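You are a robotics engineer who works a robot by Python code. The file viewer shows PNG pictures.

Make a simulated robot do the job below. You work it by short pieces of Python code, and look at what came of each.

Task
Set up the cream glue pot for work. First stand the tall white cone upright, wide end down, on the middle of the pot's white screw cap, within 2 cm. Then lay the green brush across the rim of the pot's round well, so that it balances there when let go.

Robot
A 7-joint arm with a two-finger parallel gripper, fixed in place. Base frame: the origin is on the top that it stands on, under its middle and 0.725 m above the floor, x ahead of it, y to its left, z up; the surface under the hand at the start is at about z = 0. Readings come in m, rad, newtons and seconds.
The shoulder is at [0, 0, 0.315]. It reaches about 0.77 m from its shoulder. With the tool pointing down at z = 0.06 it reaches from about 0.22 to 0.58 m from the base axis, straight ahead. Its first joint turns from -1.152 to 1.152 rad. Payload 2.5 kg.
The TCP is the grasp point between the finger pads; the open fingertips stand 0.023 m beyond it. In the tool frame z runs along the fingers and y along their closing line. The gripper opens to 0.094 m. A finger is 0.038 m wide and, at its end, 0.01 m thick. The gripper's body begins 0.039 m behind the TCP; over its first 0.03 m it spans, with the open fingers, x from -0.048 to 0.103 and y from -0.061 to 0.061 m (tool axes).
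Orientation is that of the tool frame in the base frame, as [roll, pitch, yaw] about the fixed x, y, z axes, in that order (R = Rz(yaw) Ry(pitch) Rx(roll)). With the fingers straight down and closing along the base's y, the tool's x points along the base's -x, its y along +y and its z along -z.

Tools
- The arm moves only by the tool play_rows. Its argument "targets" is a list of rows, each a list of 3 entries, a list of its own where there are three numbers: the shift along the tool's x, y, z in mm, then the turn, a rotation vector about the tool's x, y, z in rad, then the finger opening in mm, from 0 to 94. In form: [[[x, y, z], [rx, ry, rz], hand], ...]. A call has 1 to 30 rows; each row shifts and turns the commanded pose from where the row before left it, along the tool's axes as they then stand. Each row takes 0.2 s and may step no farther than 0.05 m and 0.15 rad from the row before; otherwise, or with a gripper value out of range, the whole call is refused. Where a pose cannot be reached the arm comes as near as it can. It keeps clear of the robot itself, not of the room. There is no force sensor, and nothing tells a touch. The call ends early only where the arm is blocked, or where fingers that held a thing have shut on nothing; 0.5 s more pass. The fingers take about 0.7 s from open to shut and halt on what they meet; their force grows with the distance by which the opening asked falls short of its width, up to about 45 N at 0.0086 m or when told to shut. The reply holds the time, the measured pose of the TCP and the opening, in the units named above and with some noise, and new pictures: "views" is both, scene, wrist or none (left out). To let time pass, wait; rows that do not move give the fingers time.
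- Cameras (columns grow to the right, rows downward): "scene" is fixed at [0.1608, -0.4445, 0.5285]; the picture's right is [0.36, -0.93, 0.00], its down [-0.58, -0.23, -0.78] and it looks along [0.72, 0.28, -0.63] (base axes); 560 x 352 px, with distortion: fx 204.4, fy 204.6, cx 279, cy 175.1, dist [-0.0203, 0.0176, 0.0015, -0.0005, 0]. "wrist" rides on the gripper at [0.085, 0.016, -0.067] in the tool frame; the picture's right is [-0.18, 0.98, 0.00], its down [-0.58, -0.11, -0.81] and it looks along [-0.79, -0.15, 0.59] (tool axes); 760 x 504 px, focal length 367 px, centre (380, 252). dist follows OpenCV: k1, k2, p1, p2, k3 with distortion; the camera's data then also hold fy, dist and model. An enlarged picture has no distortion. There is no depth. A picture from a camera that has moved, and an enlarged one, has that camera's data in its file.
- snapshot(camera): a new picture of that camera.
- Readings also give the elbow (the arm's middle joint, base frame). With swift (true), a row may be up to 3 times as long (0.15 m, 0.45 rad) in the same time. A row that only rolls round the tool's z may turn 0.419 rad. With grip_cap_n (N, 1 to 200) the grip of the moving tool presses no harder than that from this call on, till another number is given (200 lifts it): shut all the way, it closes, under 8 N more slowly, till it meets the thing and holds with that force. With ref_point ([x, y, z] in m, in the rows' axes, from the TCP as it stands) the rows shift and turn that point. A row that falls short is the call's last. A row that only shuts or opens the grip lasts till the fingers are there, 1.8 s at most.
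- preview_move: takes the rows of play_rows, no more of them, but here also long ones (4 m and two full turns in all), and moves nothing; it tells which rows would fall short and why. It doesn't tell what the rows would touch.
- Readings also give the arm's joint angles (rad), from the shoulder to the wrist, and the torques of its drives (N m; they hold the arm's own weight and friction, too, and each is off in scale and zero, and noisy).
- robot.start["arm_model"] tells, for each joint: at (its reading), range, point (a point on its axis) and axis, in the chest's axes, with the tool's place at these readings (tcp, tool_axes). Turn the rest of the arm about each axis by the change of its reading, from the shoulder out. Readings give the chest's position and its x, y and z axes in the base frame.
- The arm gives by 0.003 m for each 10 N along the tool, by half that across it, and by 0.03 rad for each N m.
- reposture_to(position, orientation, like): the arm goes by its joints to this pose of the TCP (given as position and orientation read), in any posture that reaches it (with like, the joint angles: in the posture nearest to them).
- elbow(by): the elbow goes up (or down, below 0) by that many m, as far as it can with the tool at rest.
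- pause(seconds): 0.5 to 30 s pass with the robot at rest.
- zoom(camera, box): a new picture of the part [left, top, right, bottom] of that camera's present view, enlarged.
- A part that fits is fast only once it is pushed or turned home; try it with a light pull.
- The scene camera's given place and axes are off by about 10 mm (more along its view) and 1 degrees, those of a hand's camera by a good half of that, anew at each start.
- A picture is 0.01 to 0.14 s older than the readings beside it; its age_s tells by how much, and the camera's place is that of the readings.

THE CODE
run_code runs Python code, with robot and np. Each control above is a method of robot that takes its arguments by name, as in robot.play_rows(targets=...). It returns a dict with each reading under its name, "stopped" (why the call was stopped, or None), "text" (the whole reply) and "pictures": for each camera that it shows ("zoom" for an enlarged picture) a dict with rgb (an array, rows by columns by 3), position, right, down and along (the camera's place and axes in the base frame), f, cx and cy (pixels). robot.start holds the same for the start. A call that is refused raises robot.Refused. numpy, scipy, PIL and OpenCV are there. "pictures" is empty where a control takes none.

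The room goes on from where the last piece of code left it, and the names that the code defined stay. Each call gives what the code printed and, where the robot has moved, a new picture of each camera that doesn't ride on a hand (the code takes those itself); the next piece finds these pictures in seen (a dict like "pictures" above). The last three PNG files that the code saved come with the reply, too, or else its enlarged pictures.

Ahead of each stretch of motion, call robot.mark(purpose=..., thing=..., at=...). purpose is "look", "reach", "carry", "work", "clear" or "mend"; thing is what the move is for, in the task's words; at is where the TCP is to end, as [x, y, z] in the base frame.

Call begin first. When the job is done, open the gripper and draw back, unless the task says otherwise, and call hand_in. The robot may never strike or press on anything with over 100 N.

Request:
begin()

```text
The code runs in /workdir/runs/start0.
t: 0.0
position: [0.3928, -0.1821, 0.4105]
orientation: [-3.141, 0.001, -3.141]
opening: 0.0942
joint angles: [0.408, 0.363, -0.035, 1.311, 0.012, 1.468, -0.443]
joint torques: [0.71, -9.27, 0.41, -4.78, -0.1, -0.01, -0.03]
elbow: [0.1218, -0.0547, 0.5858]
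chest position: [0.0001, 0.0004, 0.3148]
chest axes: [[1.0, 0.0, 0.0], [0.0, 1.0, 0.0], [0.0, 0.0, 1.0]]
at 0 s; pictures: scene
```

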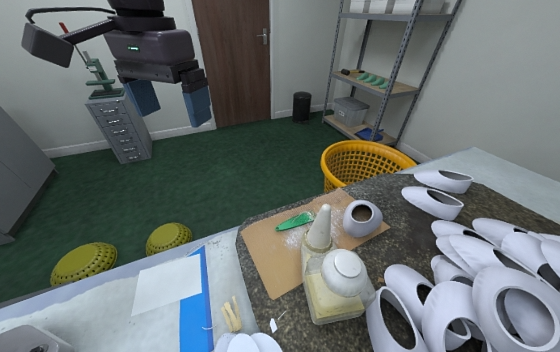

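```python
print(robot.start.keys())
print(robot.start['arm_model'])
for k,v in robot.start['pictures'].items():
    print(k,{a:b for a,b in v.items() if a!='rgb'})
from PIL import Image
z=robot.zoom(camera='scene',box=[260,180,420,330])
print(z['text'])
z1=z['pictures']['zoom']
print({a:b for a,b in z1.items() if a!='rgb'}, z1['rgb'].shape)
Image.fromarray(z1['rgb']).save('z1.png')
w=robot.snapshot(camera='wrist')
w0=w['pictures']['wrist']
print({a:b for a,b in w0.items() if a!='rgb'})
Image.fromarray(w0['rgb']).save('w0.png')
```

```text
dict_keys(['stopped', 'text', 't', 'position', 'orientation', 'opening', 'joint angles', 'joint torques', 'elbow', 'chest position', 'chest axes', 'pictures', 'arm_model'])
{'at': [0.40893, 0.36216, -0.03438, 1.31057, 0.01169, 1.46869, -0.44314], 'range': [[-1.11701, 1.11701], [-1.46608, 2.05949], [-2.56563, 2.56563], [0.03491, 2.56563], [-2.86234, 2.86234], [-2.00713, 2.00713], [-3.00197, 3.00197]], 'point': [[0.0, 0.0, -0.115], [0.0, 0.0, 0.0], [0.0293, -0.0127, 0.0842], [0.1206, -0.0533, 0.2709], [0.2096, -0.0951, 0.2883], [0.393, -0.182, 0.2676], [0.393, -0.182, 0.2036]], 'axis': [[0.0, 0.0, -1.0], [0.3977, 0.9175, 0.0], [0.3251, -0.1409, 0.9351], [0.427, 0.9042, -0.0122], [0.899, -0.4259, -0.1016], [0.4281, 0.9037, -0.0006], [0.0001, -0.0007, -1.0]], 'slides': [False, False, False, False, False, False, False], 'tcp': [0.393, -0.1821, 0.0966], 'tool_axes': [[-1.0, -0.0008, -0.0001], [-0.0008, 1.0, -0.0007], [0.0001, -0.0007, -1.0]]}
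scene {'position': array([ 0.1608, -0.4445,  0.5285]), 'right': array([ 0.3648, -0.9311,  0.    ]), 'down': array([-0.5845, -0.229 , -0.7784]), 'along': array([ 0.7248,  0.284 , -0.6277]), 'f': 204.4, 'cx': 279.0, 'cy': 175.1, 'fy': 204.6, 'dist': array([-0.0203,  0.0176,  0.0015, -0.0005,  0.    ]), 'model': 'radial', 'age_s': 0.078}
wrist {'position': array([ 0.3092, -0.1664,  0.478 ]), 'right': array([ 0.1843,  0.9828, -0.001 ]), 'down': array([ 0.5807, -0.108 ,  0.8069]), 'along': array([ 0.793 , -0.1493, -0.5908]), 'f': 366.7, 'cx': 380.0, 'cy': 252.0, 'age_s': 0.095}
2.33 times; it has an f, cx and cy of its own
{'position': array([ 0.1608, -0.4445,  0.5285]), 'right': array([ 0.3648, -0.9311,  0.    ]), 'down': array([-0.5845, -0.229 , -0.7784]), 'along': array([ 0.7248,  0.284 , -0.6277]), 'f': 475.9, 'cx': 136.8, 'cy': -11.2, 'age_s': 0.078} (350, 560, 3)
{'position': array([ 0.3092, -0.1664,  0.478 ]), 'right': array([ 0.1843,  0.9828, -0.001 ]), 'down': array([ 0.5807, -0.108 ,  0.8069]), 'along': array([ 0.793 , -0.1493, -0.5908]), 'f': 366.7, 'cx': 380.0, 'cy': 252.0, 'age_s': 0.095}
at 0 s; pictures: z1.png, w0.png
```

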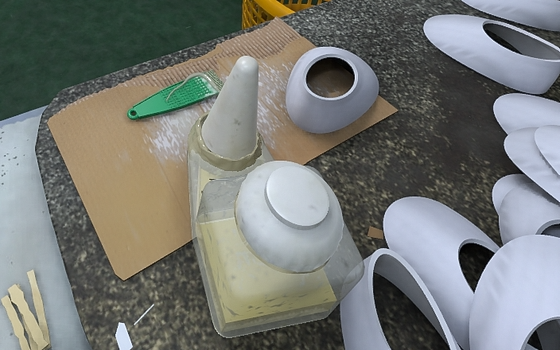

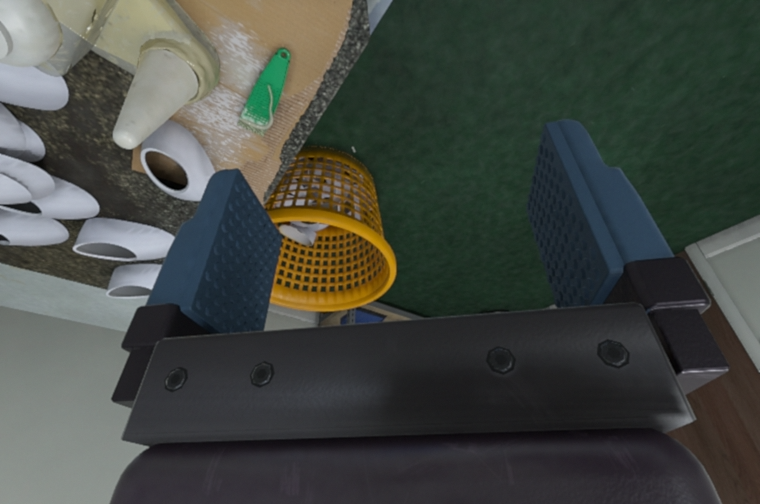

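```python
def Z(cam,box,name):
    z=robot.zoom(camera=cam,box=box)
    p=z['pictures']['zoom']
    print(name,z['text'],p['rgb'].shape,p['f'],p['cx'],p['cy'])
    Image.fromarray(p['rgb']).save(name+'.png')
    return p
s_cone=Z('scene',[285,198,375,258],'s_cone')
s_pot=Z('scene',[280,235,410,330],'s_pot')
w_a=Z('wrist',[0,0,320,210],'w_a')
```

```text
s_cone 5.81 times; it has an f, cx and cy of its own (350, 560, 3) 1188.1 -17.9 -132.9
s_pot 3.67 times; it has an f, cx and cy of its own (350, 560, 3) 751.1 36.1 -220.2
w_a 2.38 times; it has an f, cx and cy of its own (504, 760, 3) 871.0 902.5 598.5
at 0 s; pictures: s_cone.png, s_pot.png, w_a.png
```

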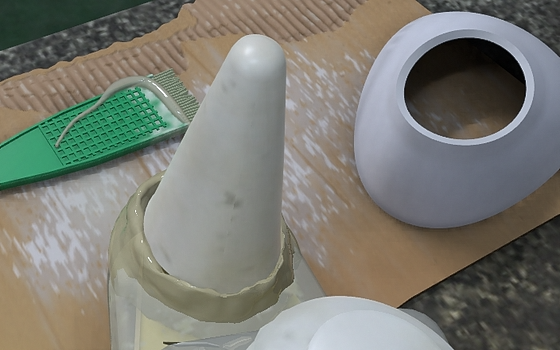

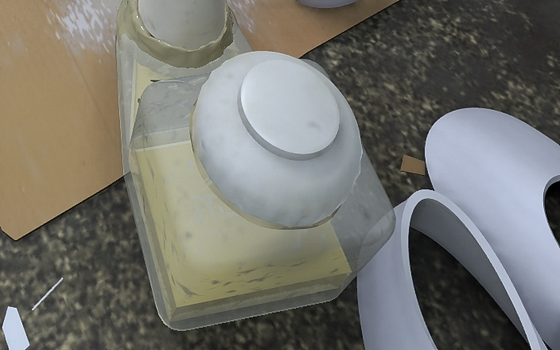

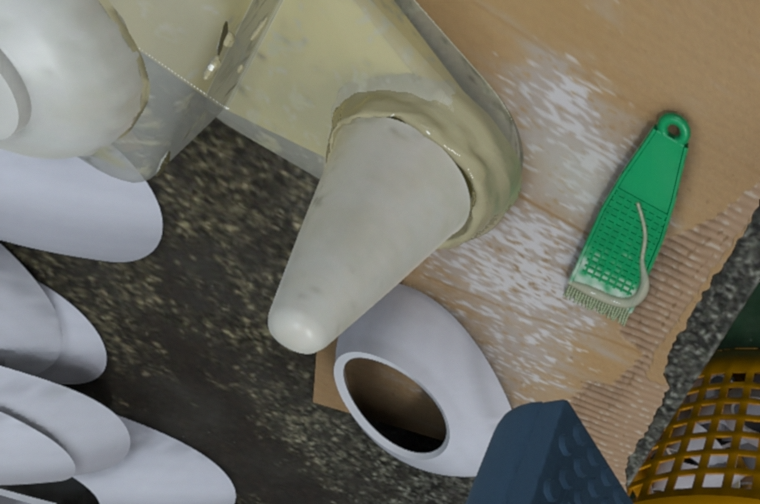

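```python
import cv2
from scipy.spatial.transform import Rotation as Rot
def ray(p,u,v):
    if 'dist' in p:
        K=np.array([[p['f'],0,p['cx']],[0,p['fy'],p['cy']],[0,0,1]])
        x,y=cv2.undistortPoints(np.array([[[u,v]]],float),K,p['dist'])[0,0]
    else:
        x=(u-p['cx'])/p['f'];y=(v-p['cy'])/p['f']
    d=p['along']+x*p['right']+y*p['down']
    return np.array(p['position']),d/np.linalg.norm(d)
def tri(*obs):
    A=np.zeros((3,3));b=np.zeros(3);rs=[]
    for p,u,v in obs:
        o,d=ray(p,u,v);M=np.eye(3)-np.outer(d,d);A+=M;b+=M@o;rs.append((o,M))
    X=np.linalg.solve(A,b)
    return X.round(4),[round(float(np.linalg.norm(M@(X-o))),4) for o,M in rs]
def onz(p,u,v,z):
    o,d=ray(p,u,v);return (o+d*(z-o[2])/d[2]).round(4)
def proj(p,X):
    q=np.atleast_2d(X)-p['position']
    return np.stack([p['cx']+p['f']*(q@p['right'])/(q@p['along']),p['cy']+p['f']*(q@p['down'])/(q@p['along'])],1)
print('tip',tri((s_cone,257,62),(w_a,300,322)))
print('hole',tri((z1,133,114),(w_a,674,130)))
print('string end',tri((s_cone,57,147),(w_a,640,204)))
print('shoe hole',tri((s_cone,465,88),(w_a,394,405)))
print('card corner',tri((z1,396,110),(w_a,314,403)))
s_br=Z('scene',[260,196,350,252],'s_br')
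w_br=Z('wrist',[200,40,340,135],'w_br')
w_well=Z('wrist',[90,20,290,155],'w_well')
```

```text
tip (array([ 0.4701, -0.4305,  0.1985]), [0.0018, 0.0018])
hole (array([ 0.4888, -0.3118,  0.0497]), [0.0011, 0.0011])
string end (array([ 0.521 , -0.3436,  0.0503]), [0.0004, 0.0004])
shoe hole (array([ 0.593 , -0.5217,  0.0889]), [0.0021, 0.0021])
card corner (array([ 0.6109, -0.608 ,  0.0473]), [0.001, 0.001])
s_br 6.20 times; it has an f, cx and cy of its own (350, 560, 3) 1267.9 117.9 -128.6
w_br 5.31 times; it has an f, cx and cy of its own (504, 760, 3) 1945.5 963.6 1124.7
w_well 3.73 times; it has an f, cx and cy of its own (504, 760, 3) 1369.1 1089.3 866.1
at 0 s; pictures: s_br.png, w_br.png, w_well.png
```

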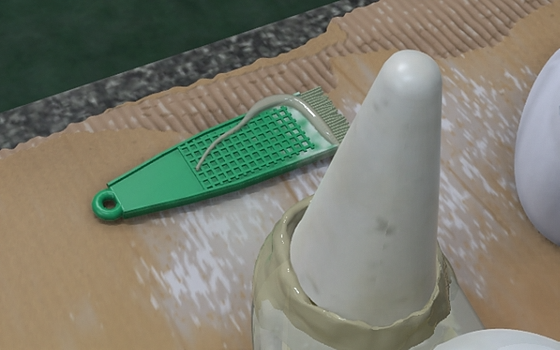

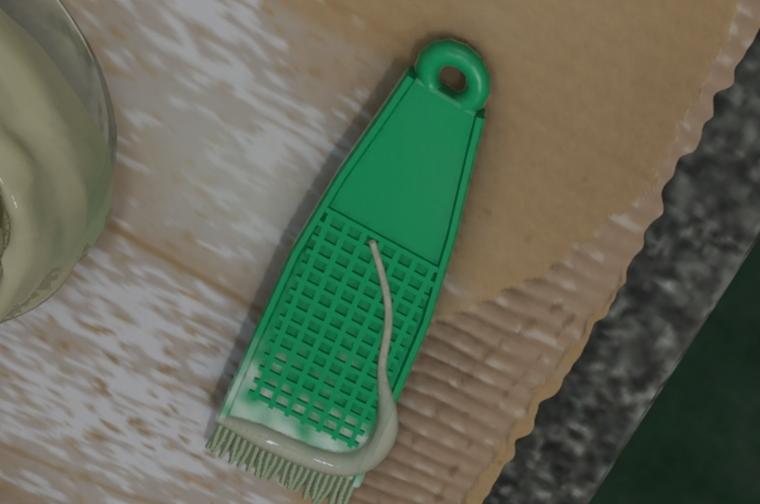

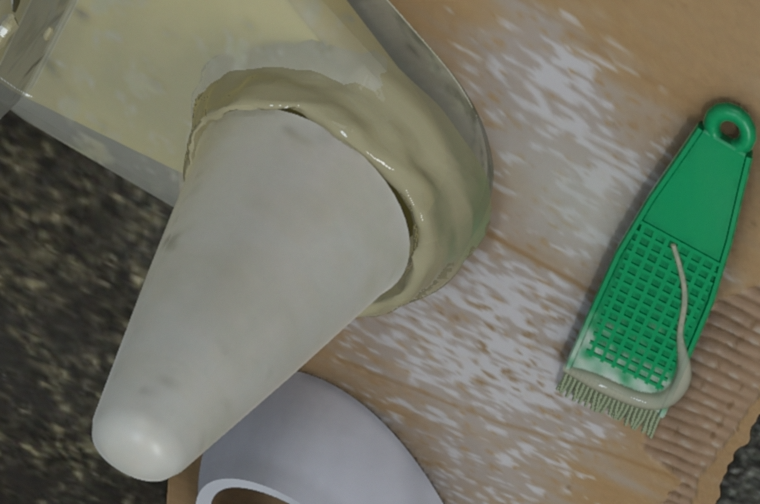

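```python
s_gr=Z('scene',[10,0,240,145],'s_gr')
s_fi=Z('scene',[110,55,230,135],'s_fi')
w_fr=Z('wrist',[470,100,760,330],'w_fr')
```

```text
s_gr 2.39 times; it has an f, cx and cy of its own (350, 560, 3) 488.6 642.4 421.7
s_fi 4.33 times; it has an f, cx and cy of its own (350, 560, 3) 884.8 753.5 523.7
w_fr 2.19 times; it has an f, cx and cy of its own (504, 760, 3) 803.6 -72.7 333.1
at 0 s; pictures: s_gr.png, s_fi.png, w_fr.png
```

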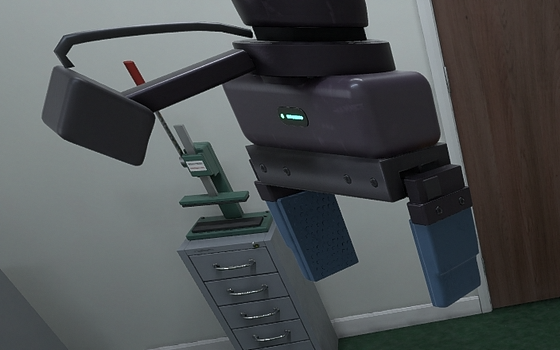

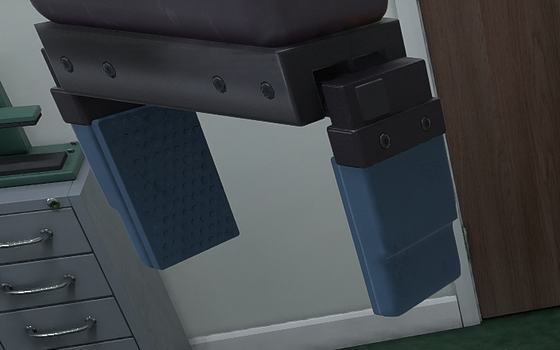

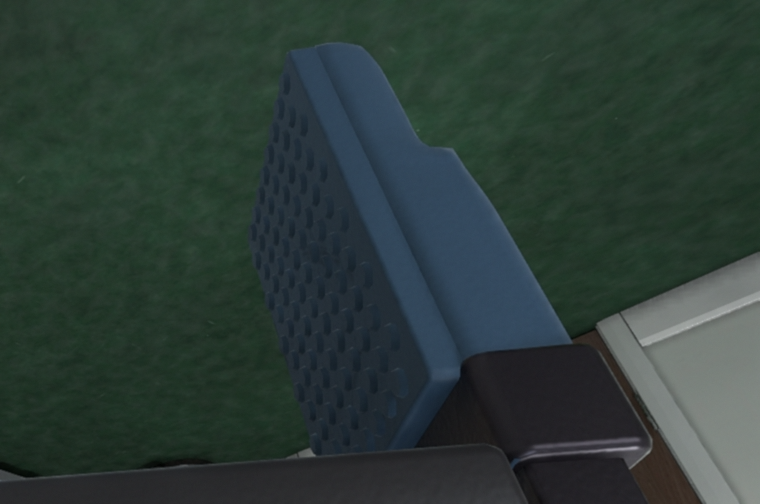

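```python
def Rm(o): return Rot.from_euler('xyz',o).as_matrix()
P0=np.array(robot.start['position']);R0=Rm(robot.start['orientation'])
def pad_pts(P,R,op):
    out=[]
    for s in (1,-1):
        out.append(np.array([P+R@np.array([x,s*op/2,z]) for x,z in [(.019,.023),(-.019,.023),(-.019,-.023),(.019,-.023)]]))
    return out
def draw(p,polys,name,closed=True,sc=1,col=(255,0,0)):
    im=np.ascontiguousarray(p['rgb'].copy())
    if sc!=1: im=cv2.resize(im,None,fx=sc,fy=sc,interpolation=cv2.INTER_CUBIC)
    for X in polys:
        uv=(proj(p,X)+0.5)*sc-0.5
        cv2.polylines(im,[np.round(uv*16).astype(np.int32)],closed,col,1,cv2.LINE_AA,4)
    Image.fromarray(im).save(name+'.png')
draw(s_fi,pad_pts(P0,R0,.094),'a',sc=2)
draw(w0,pad_pts(P0,R0,.094),'b',sc=2)
```

```text
at 0 s; pictures: a.png, b.png
```

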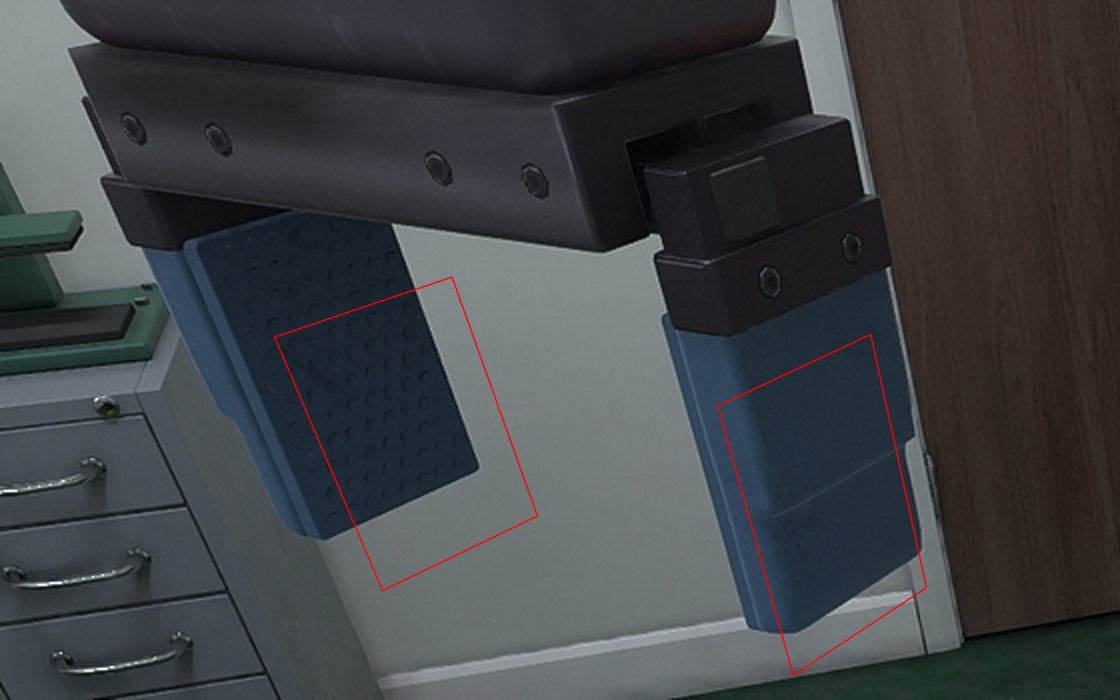

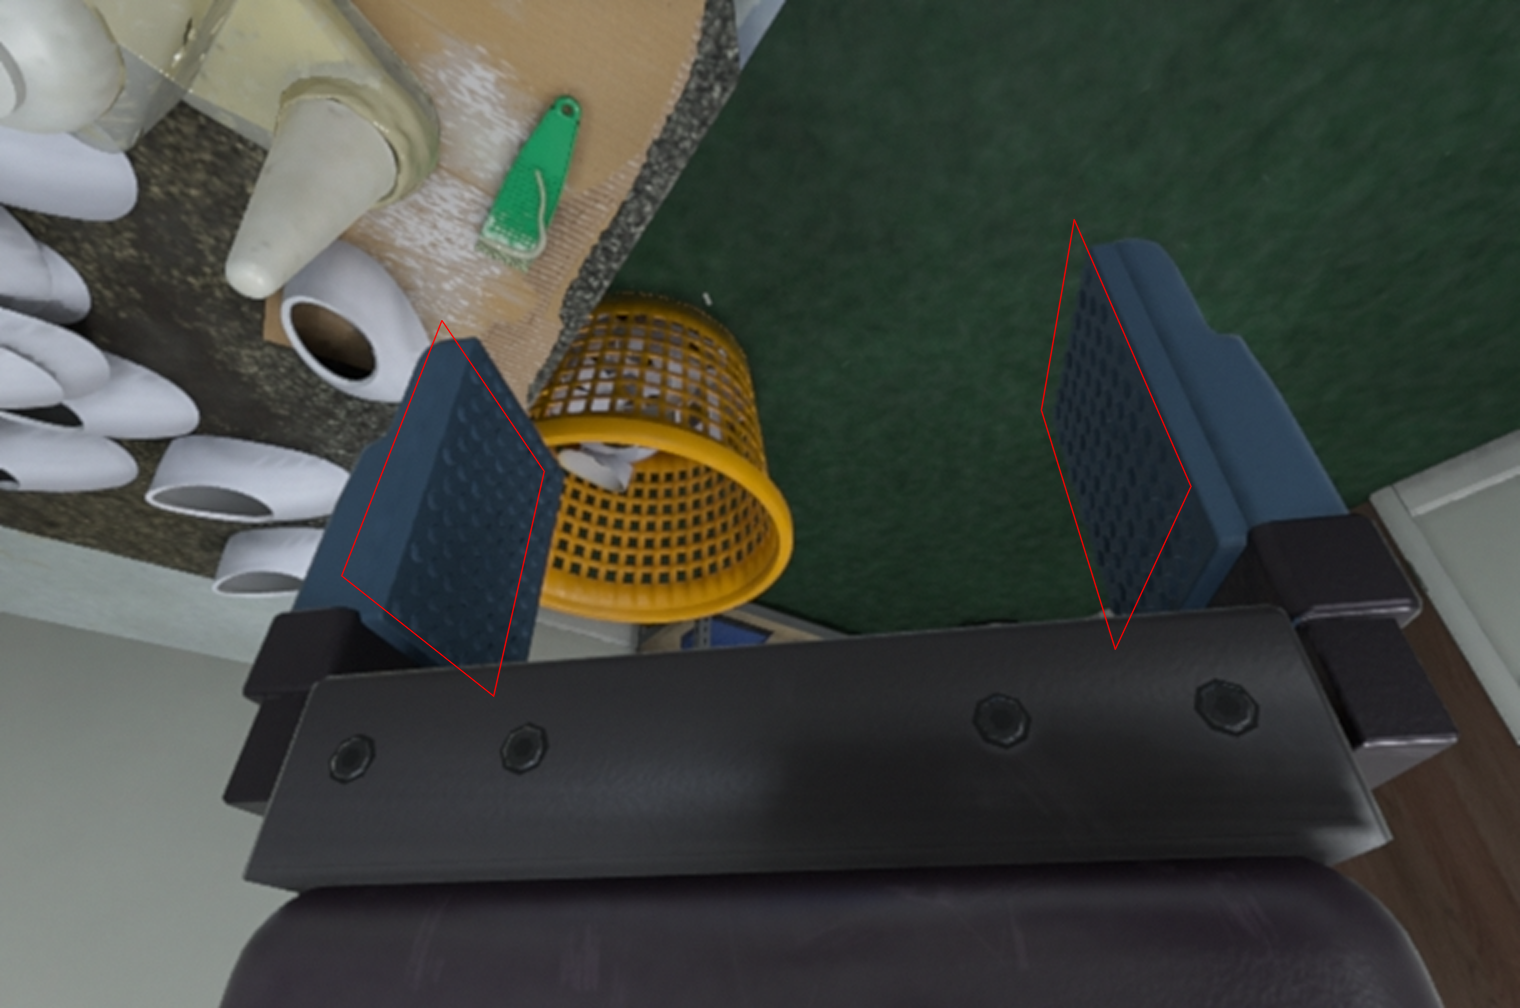

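```python
import time
def mosaic(cam,k=3):
    W,H=(760,504) if cam=='wrist' else (560,352)
    f0,cx0,cy0=(366.7,380,252) if cam=='wrist' else (204.4,279,175.1)
    F,CX,CY=f0*k,cx0*k,cy0*k
    out=np.zeros((H*k,W*k,3),np.float32);wt=np.zeros((H*k,W*k),np.float32);ps=[]
    n=k+1;w,h=W/k,H/k
    for j in range(n):
        for i in range(n):
            l=i*(W-w)/(n-1);t=j*(H-h)/(n-1)
            p=robot.zoom(camera=cam,box=[int(l),int(t),int(l+w),int(t+h)])['pictures']['zoom'];ps.append(p)
            s=F/p['f']
            # pixel centres at +0.5
            M=np.array([[s,0,CX-s*p['cx']+0.5*s-0.5],[0,s,CY-s*p['cy']+0.5*s-0.5]])
            hh,ww=p['rgb'].shape[:2]
            m=np.outer(np.minimum(np.arange(hh),np.arange(hh)[::-1]),np.minimum(np.arange(ww),np.arange(ww)[::-1])).astype(np.float32)
            out+=cv2.warpAffine(p['rgb'].astype(np.float32)*m[...,None],M,(W*k,H*k));wt+=cv2.warpAffine(m,M,(W*k,H*k))
    q={a:np.mean([p[a] for p in ps],0) for a in ('position','right','down','along')}
    print('pos sd',np.std([p['position'] for p in ps],0),'axis sd',np.std([p['along'] for p in ps],0))
    q.update(f=F,cx=CX,cy=CY,rgb=(out/np.maximum(wt,1e-3)[...,None]).clip(0,255).astype(np.uint8))
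    return q
t=time.time()
W0=mosaic('wrist',2);print(time.time()-t)
S0=mosaic('scene',4);print(time.time()-t)
Image.fromarray(W0['rgb']).save('W0.png');Image.fromarray(S0['rgb']).save('S0.png')
def Rt(yaw,tilt,lean=0):
    # fingers down, heading yaw, fingers tilted outward by tilt (deg)
    return (Rot.from_euler('z',yaw,degrees=True)*Rot.from_euler('x',lean,degrees=True)*Rot.from_euler('y',-tilt,degrees=True)).as_matrix()@np.diag([-1.,1,-1])
def rows_from(poses,P,R):
    rows=[]
    for p,r,o in poses:
        rows.append([list(map(float,R.T@(np.array(p)-P)*1000)),list(map(float,Rot.from_matrix(R.T@r).as_rotvec())),float(o)]);P=np.array(p);R=r
    return rows
for tl in (15,20,25,30):
    r=robot.preview_move(targets=rows_from([([.39,-.30,.37],Rt(-30,0),94),([.48,-.44,.17],Rt(-42,tl),94)],P0,R0))
    print(tl,r['text'])
```

```text
pos sd [0.00000000e+00 0.00000000e+00 1.11022302e-16] axis sd [0.00000000e+00 0.00000000e+00 1.11022302e-16]
22.4787757396698
pos sd [2.77555756e-17 1.66533454e-16 2.22044605e-16] axis sd [1.11022302e-16 1.11022302e-16 3.33066907e-16]
80.83054661750793
15 would fall short: row 2 (row 2: the arm is stretched; short by 0.01 m and 0.017 rad; no clear posture reaches the last pose from here; it does with the tool turned by [0.017, -0.506, 0.087] rad about the base axes)
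20 every row is in reach
25 every row is in reach
30 every row is in reach
at 0 s; pictures: scene, W0.png
```

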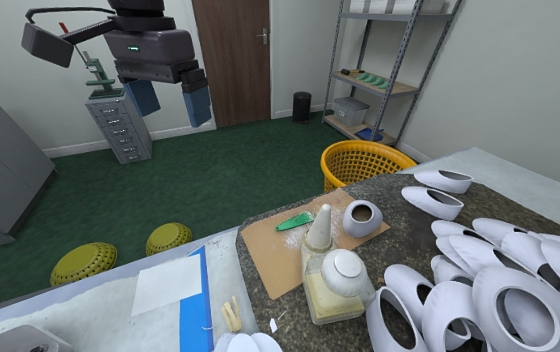

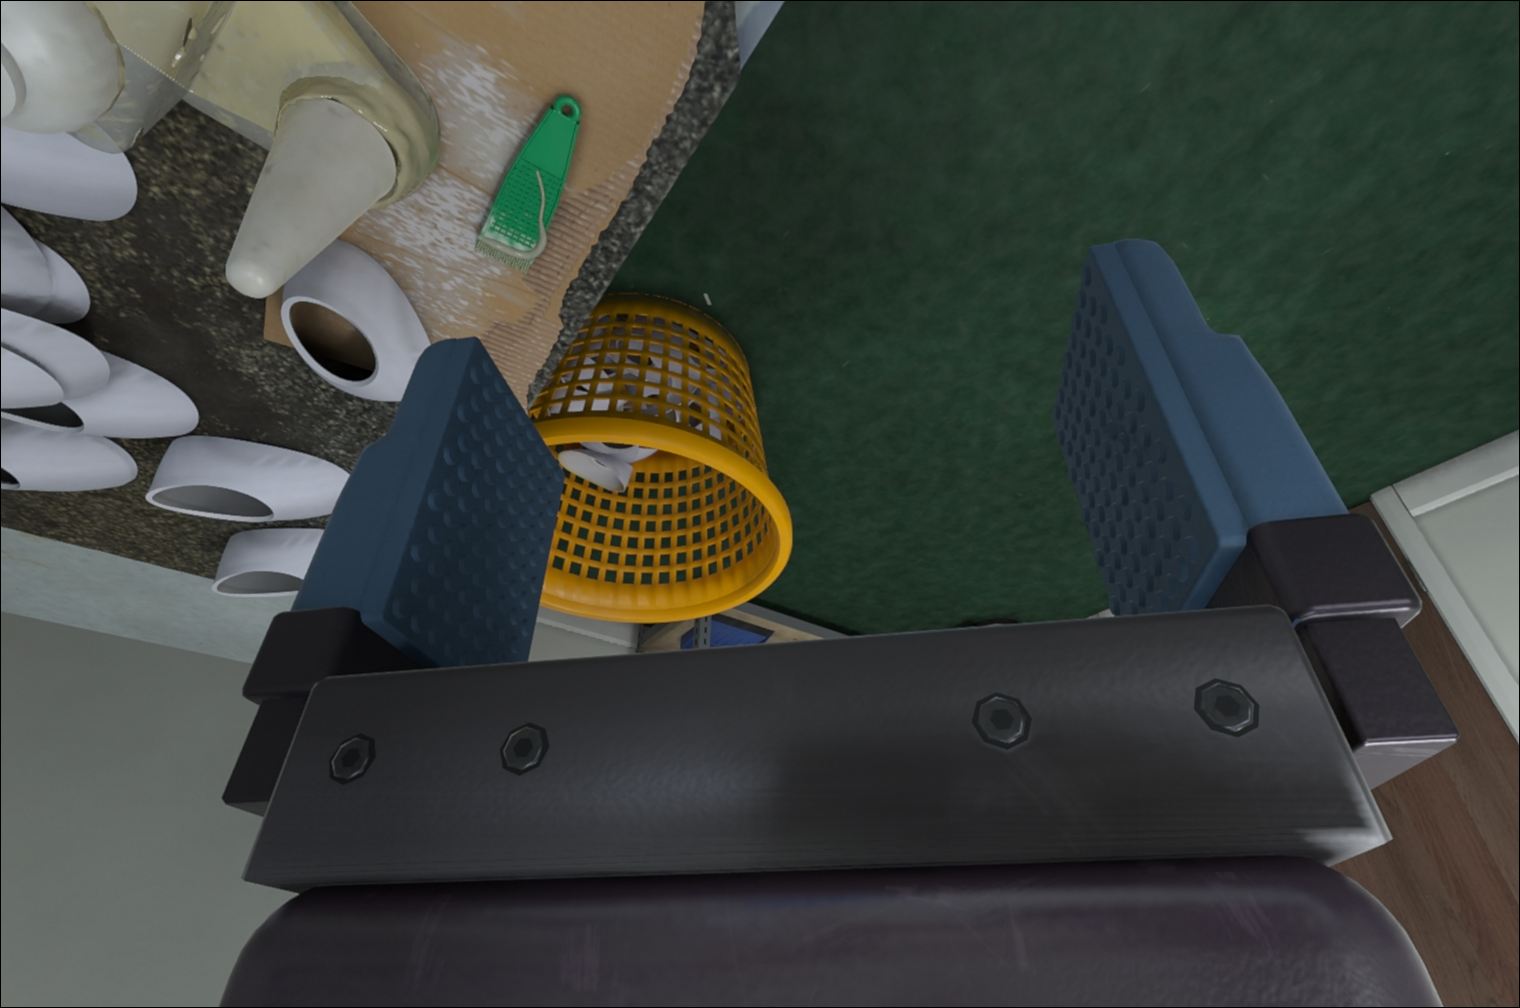

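```python
from scipy.spatial.transform import Slerp
from scipy.interpolate import PchipInterpolator
cmd={'P':np.array([.393,-.182,.411]),'R':Rt(0,0),'o':94.}
log=[]
def plan(way,n,ease=True):
    # way: list of (P,R,opening); smooth path from the commanded pose through them in n rows
    Ps=np.array([cmd['P']]+[w[0] for w in way],float);Rs=Rot.from_matrix([cmd['R']]+[w[1] for w in way]);os_=[cmd['o']]+[w[2] for w in way]
    d=np.linalg.norm(np.diff(Ps,axis=0),axis=1)+0.1*(Rs[:-1].inv()*Rs[1:]).magnitude()+1e-6
    s=np.r_[0,np.cumsum(d)]/d.sum();s[-1]=1
    t=np.arange(1,n+1)/n
    u=np.clip(0.35*t+0.65*(0.5-0.5*np.cos(np.pi*t)) if ease else t,0,1)
    pp=PchipInterpolator(s,Ps)(u);rr=Slerp(s,Rs)(u).as_matrix();oo=np.interp(u,s,os_)
    return list(zip(pp,rr,oo))
def play(poses,**kw):
    rows=rows_from(poses,cmd['P'],cmd['R'])
    r=robot.play_rows(targets=rows,**kw)
    cmd.update(P=np.array(poses[-1][0]),R=poses[-1][1],o=poses[-1][2])
    log.append(r)
    print(r['text'])
    print('stopped',r['stopped'],'err mm',((np.array(r['position'])-cmd['P'])*1000).round(1),'rot err',Rot.from_matrix(Rm(r['orientation'])@cmd['R'].T).as_rotvec().round(4))
    return r
robot.mark(purpose='reach',thing='tall white cone',at=[0.475,-0.432,0.18])
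rA=play(plan([([.405,-.30,.355],Rt(-28,4),94)],7))
WA=mosaic('wrist',2);SA=mosaic('scene',3)
Image.fromarray(WA['rgb']).save('WA.png');Image.fromarray(SA['rgb']).save('SA.png')
```

```text
t: 1.9
position: [0.4059, -0.3002, 0.3558]
orientation: [-3.137, 0.068, 2.652]
opening: 0.0942
joint angles: [0.552, 0.604, -0.155, 1.129, 0.101, 1.346, -0.206]
joint torques: [0.79, -11.88, -0.04, -4.53, -0.12, -0.17, -0.08]
elbow: [0.1605, -0.1034, 0.5459]
joints allow a turn about the tool's z of: [3.491, -2.967]
chest position: [0.0001, 0.0004, 0.3148]
chest axes: [[1.0, 0.0, 0.0], [0.0, 1.0, 0.0], [0.0, 0.0, 1.0]]
stopped None err mm [ 0.9 -0.2  0.8] rot err [-0.0032  0.0038 -0.0012]
pos sd [0.00000000e+00 0.00000000e+00 5.55111512e-17] axis sd [0. 0. 0.]
pos sd [2.77555756e-17 1.11022302e-16 1.11022302e-16] axis sd [0.00000000e+00 5.55111512e-17 1.11022302e-16]
at 2 s; pictures: scene, WA.png, SA.png
```

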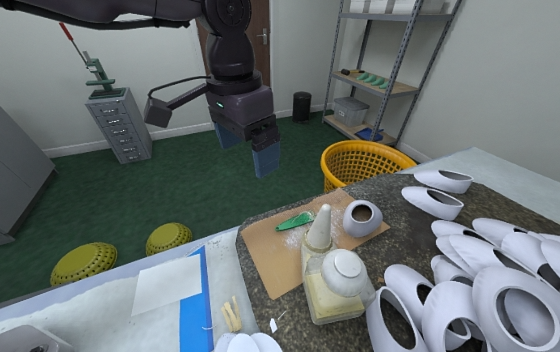

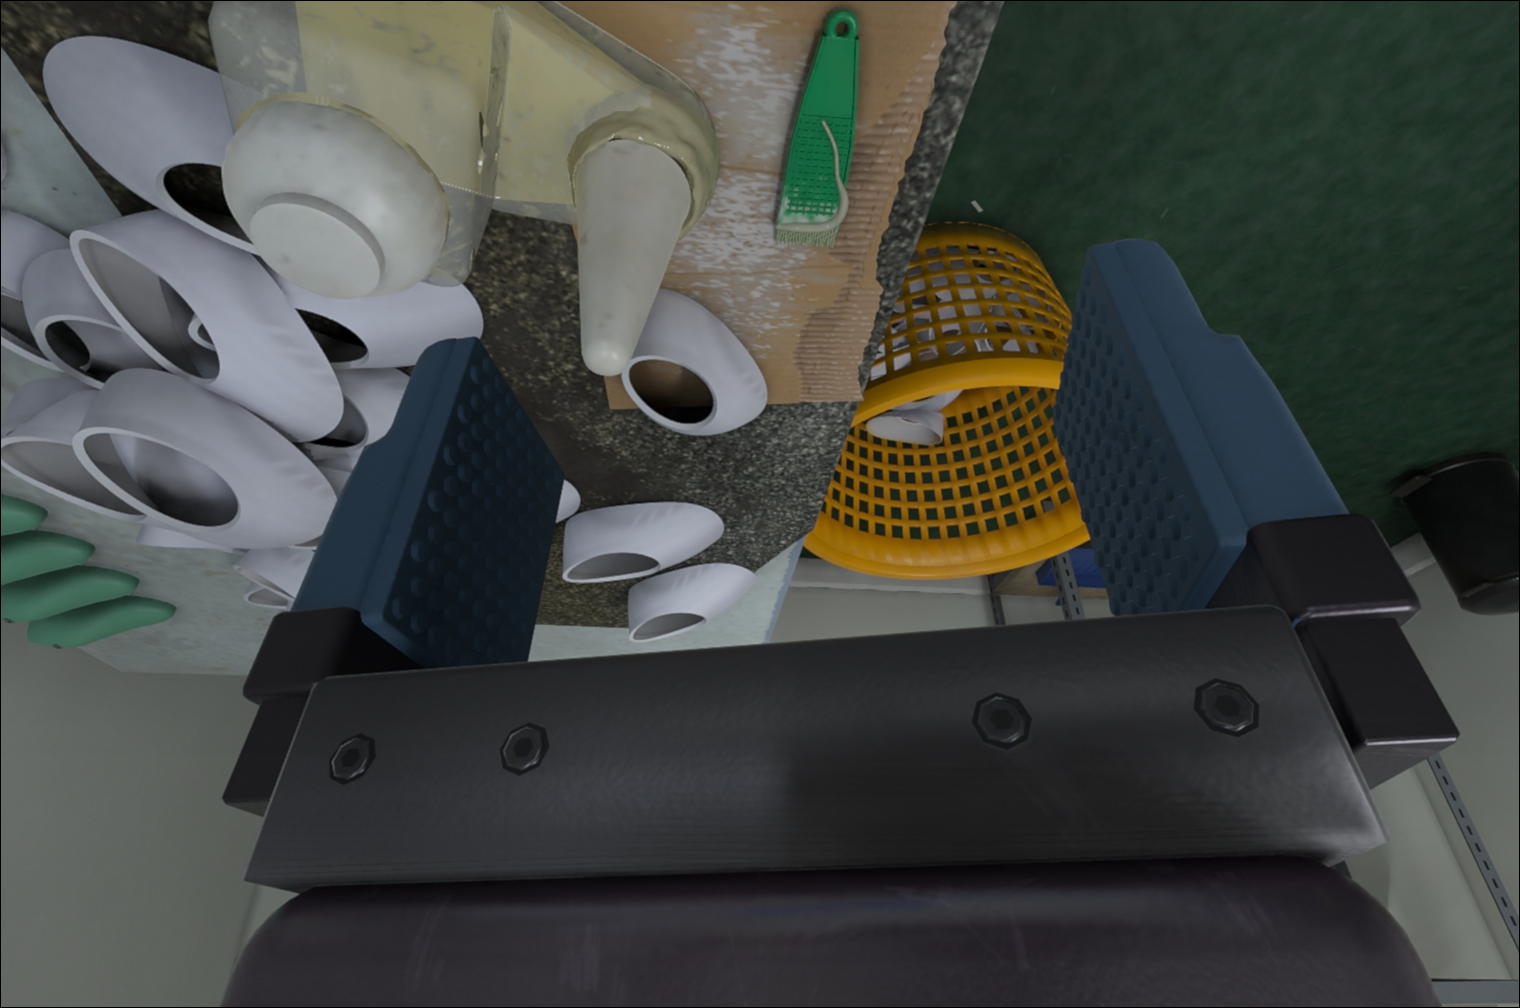

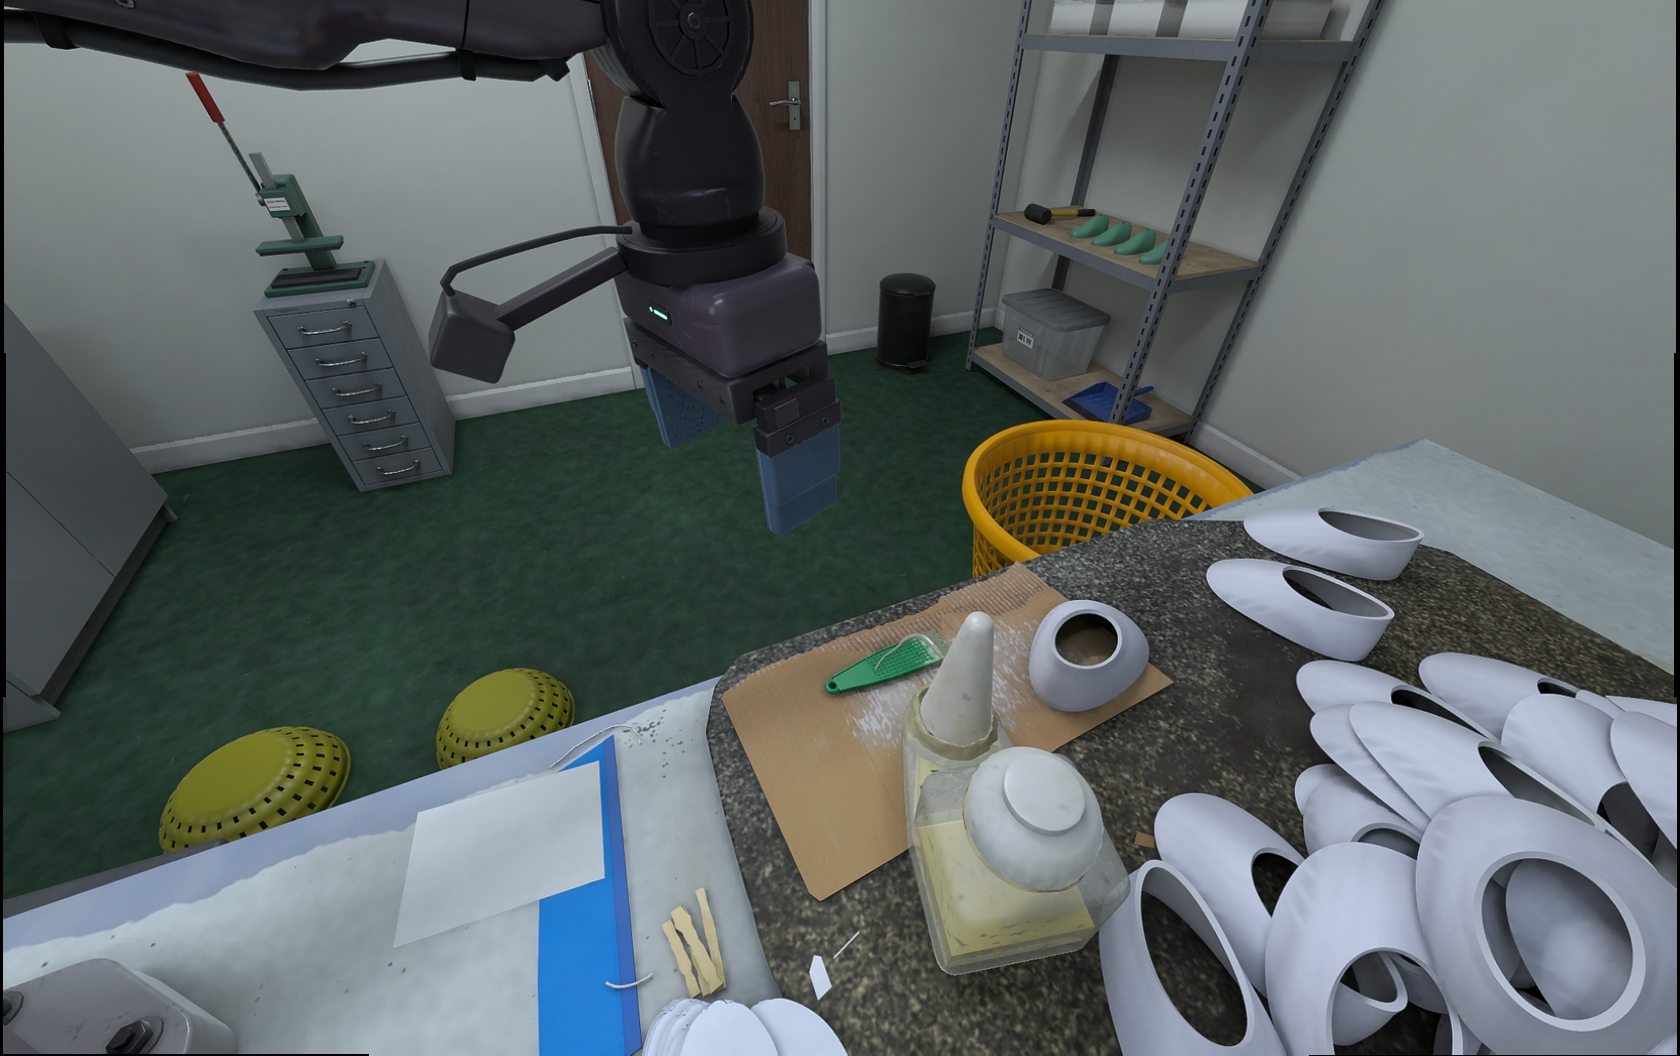

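```python
a_cap=Z('wrist',[80,35,260,155],'a_cap')
a_cone=Z('wrist',[200,40,440,200],'a_cone')
a_br=Z('wrist',[310,0,506,130],'a_br')
```

```text
a_cap 4.20 times; it has an f, cx and cy of its own (504, 760, 3) 1540.2 1262.0 911.4
a_cone 3.15 times; it has an f, cx and cy of its own (504, 760, 3) 1155.2 569.0 667.8
a_br 3.88 times; it has an f, cx and cy of its own (504, 760, 3) 1421.7 271.4 977.0
at 2 s; pictures: a_cap.png, a_cone.png, a_br.png
```

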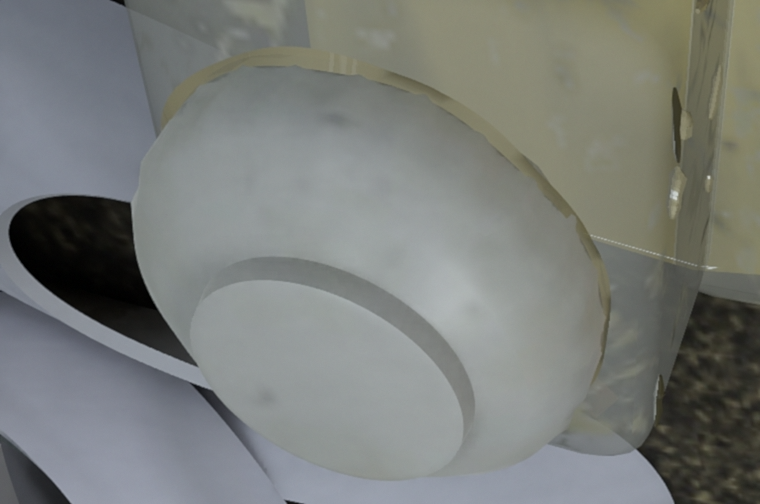

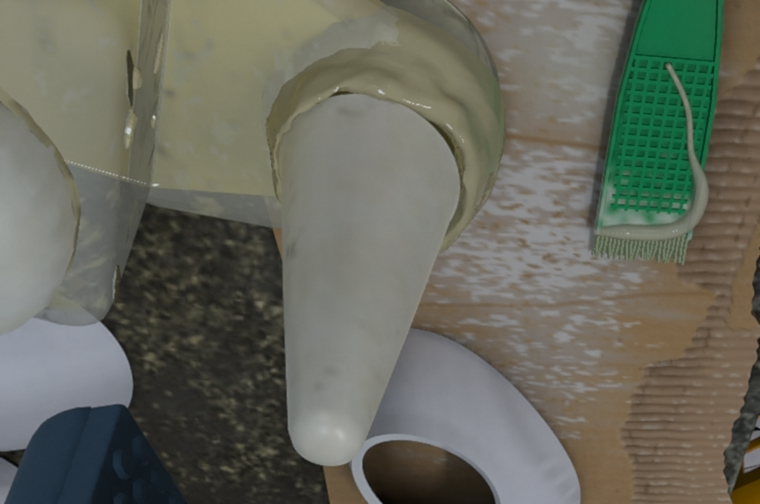

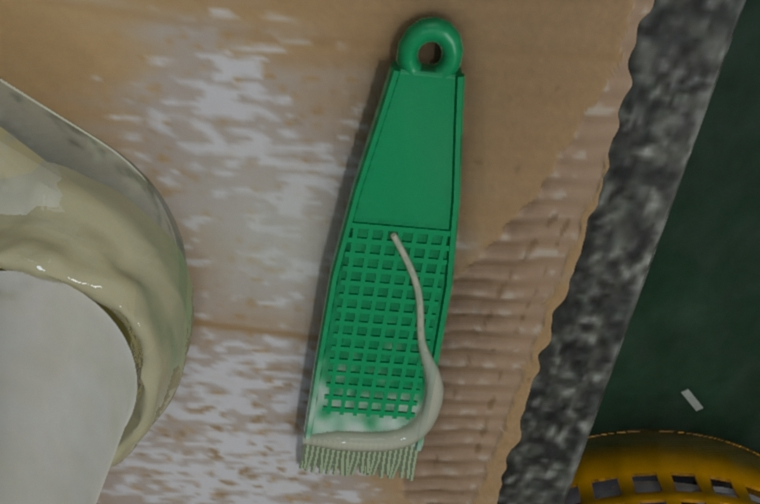

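```python
sa_fi=Z('scene',[185,100,313,180],'sa_fi')
Image.fromarray(cv2.resize(((sa_fi['rgb']/255.)**0.7*255).astype(np.uint8),None,fx=2,fy=2,interpolation=cv2.INTER_CUBIC)).save('sa_fi.png')
def rect(p,z,x0=.2,x1=1.0,y0=-.9,y1=-.1,res=.0005):
    xs=np.arange(x0,x1,res);ys=np.arange(y1,y0,-res)
    X,Y=np.meshgrid(xs,ys);Q=np.stack([X.ravel(),Y.ravel(),np.full(X.size,z)],1)
    uv=proj(p,Q).astype(np.float32)-0.5
    uv[(Q-p['position'])@p['along']<0.01]=-10
    return cv2.remap(p['rgb'],uv[:,0].reshape(X.shape),uv[:,1].reshape(X.shape),cv2.INTER_CUBIC)
r0,rA_,rS=rect(W0,.03),rect(WA,.03),rect(S0,.03)
Image.fromarray(cv2.resize(np.hstack([r0,rA_,rS]),None,fx=.4,fy=.4,interpolation=cv2.INTER_AREA)).save('r.png')
```

```text
sa_fi 4.35 times; it has an f, cx and cy of its own (350, 560, 3) 889.3 411.2 328.7
at 2 s; pictures: sa_fi.png, r.png
```

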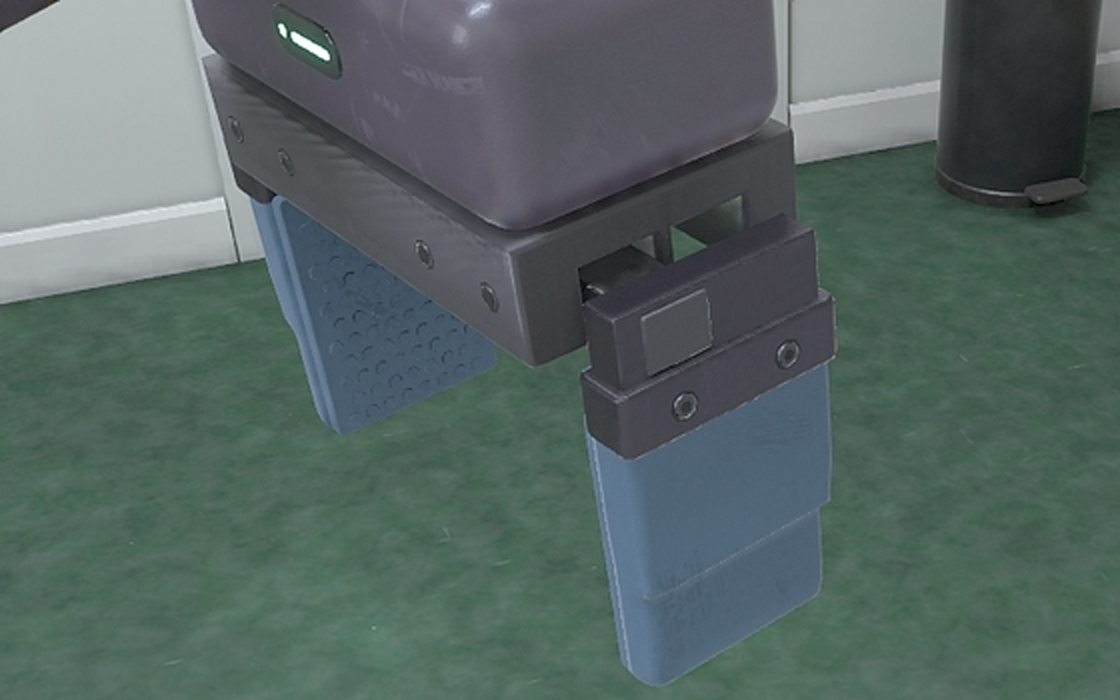

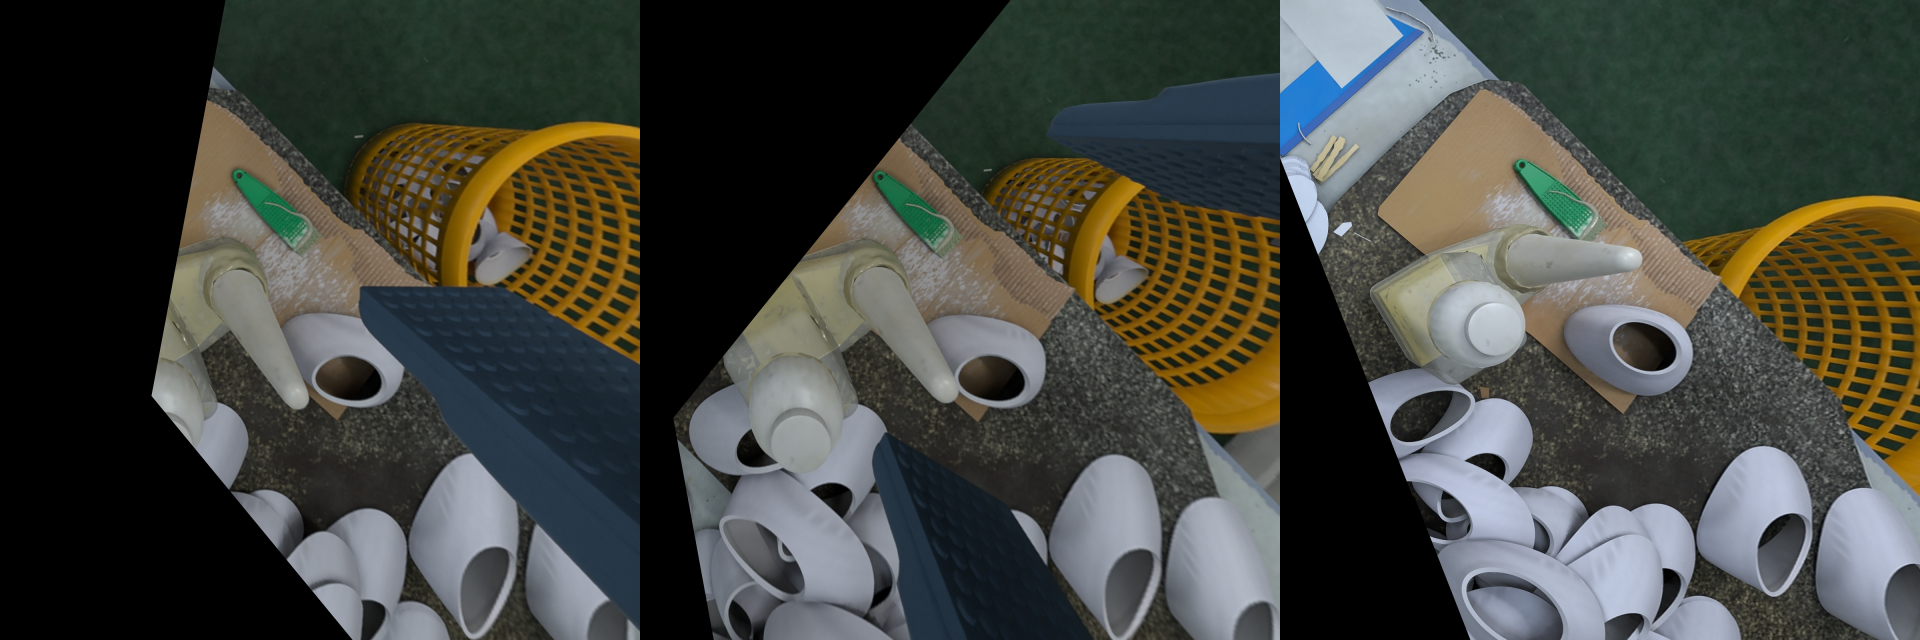

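```python
from scipy.optimize import least_squares
def hp(im,s1=1.2,s2=7):
    g=cv2.cvtColor(im,cv2.COLOR_RGB2GRAY).astype(np.float32)
    return cv2.GaussianBlur(g,(0,0),s1)-cv2.GaussianBlur(g,(0,0),s2)
def match(pa,pb,z,box=(.2,1.0,-.9,-.1),res=.0005,h=24,srch=50,step=30,thr=.6,s1=1.2,s2=7):
    A,B=rect(pa,z,*box,res),rect(pb,z,*box,res);a,b=hp(A,s1,s2),hp(B,s1,s2);out=[]
    for i in range(h+srch,a.shape[0]-h-srch,step):
        for j in range(h+srch,a.shape[1]-h-srch,step):
            T=A[i-h:i+h+1,j-h:j+h+1]
            if T.sum(2).min()==0 or B[i,j].sum()==0: continue
            lo=cv2.GaussianBlur(T.astype(np.float32),(0,0),5)
            if lo.reshape(-1,3).std(0).max()>18: continue
            c=cv2.matchTemplate(b[i-h-srch:i+h+srch+1,j-h-srch:j+h+srch+1],a[i-h:i+h+1,j-h:j+h+1],cv2.TM_CCOEFF_NORMED)
            _,m,_,(x,y)=cv2.minMaxLoc(c)
            if m<thr or min(x,y)==0 or max(x,y)==2*srch: continue
            c2=c.copy();c2[max(0,y-6):y+7,max(0,x-6):x+7]=-1
            if c2.max()>m-0.17: continue
            dx=.5*(c[y,x-1]-c[y,x+1])/(c[y,x-1]-2*m+c[y,x+1]);dy=.5*(c[y-1,x]-c[y+1,x])/(c[y-1,x]-2*m+c[y+1,x])
            Xa=[box[0]+j*res,box[3]-i*res,z];Xb=[box[0]+(j+x+dx-srch)*res,box[3]-(i+y+dy-srch)*res,z]
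            out.append(np.r_[proj(pa,Xa)[0],proj(pb,Xb)[0],T.reshape(-1,3).mean(0),Xa[:2],np.array(Xb[:2])-Xa[:2]])
    return np.array(out).reshape(-1,11)
V={'S':S0,'0':W0,'A':WA}
poses={'0':(P0,R0),'A':(np.array(rA['position']),Rm(rA['orientation']))}
MT={};MF={}
for a,b in (('S','0'),('S','A'),('0','A')):
    MT[a,b]=match(V[a],V[b],.03)
    MF[a,b]=match(V[a],V[b],-.725,box=(.5,2.7,-1.0,1.4),res=.002,srch=60,step=36,h=28,thr=.5,s1=1.5,s2=10)
    print(a,b,len(MT[a,b]),np.median(MT[a,b][:,9:],0),len(MF[a,b]),np.median(MF[a,b][:,9:],0) if len(MF[a,b]) else None)
for k in '0A':
    P,R=poses[k];p=V[k]
    print(R.T@(p['position']-P),R.T@p['right'],R.T@p['down'],R.T@p['along'])
```

```text
S 0 191 [-0.00652109 -0.00679955] 229 [-0.01875426 -0.06121327]
S A 259 [-0.00802333 -0.01090565] 79 [-0.01950186 -0.0560554 ]
0 A 232 [ 0.00088873 -0.00220205] 110 [0.00398643 0.00216767]
[ 0.08352314  0.01570949 -0.06759288] [-1.84881335e-01  9.82691131e-01  6.02486610e-04] [-0.5814425  -0.10882198 -0.80625461] [-0.79232018 -0.14941931  0.59168127]
[ 0.08620954  0.01451556 -0.06788184] [-0.18414699  0.98293191 -0.00249727] [-0.58080081 -0.11087835 -0.80640009] [-0.79285131 -0.14701248  0.59131879]
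at 2 s; pictures: none, as the robot has not moved
```

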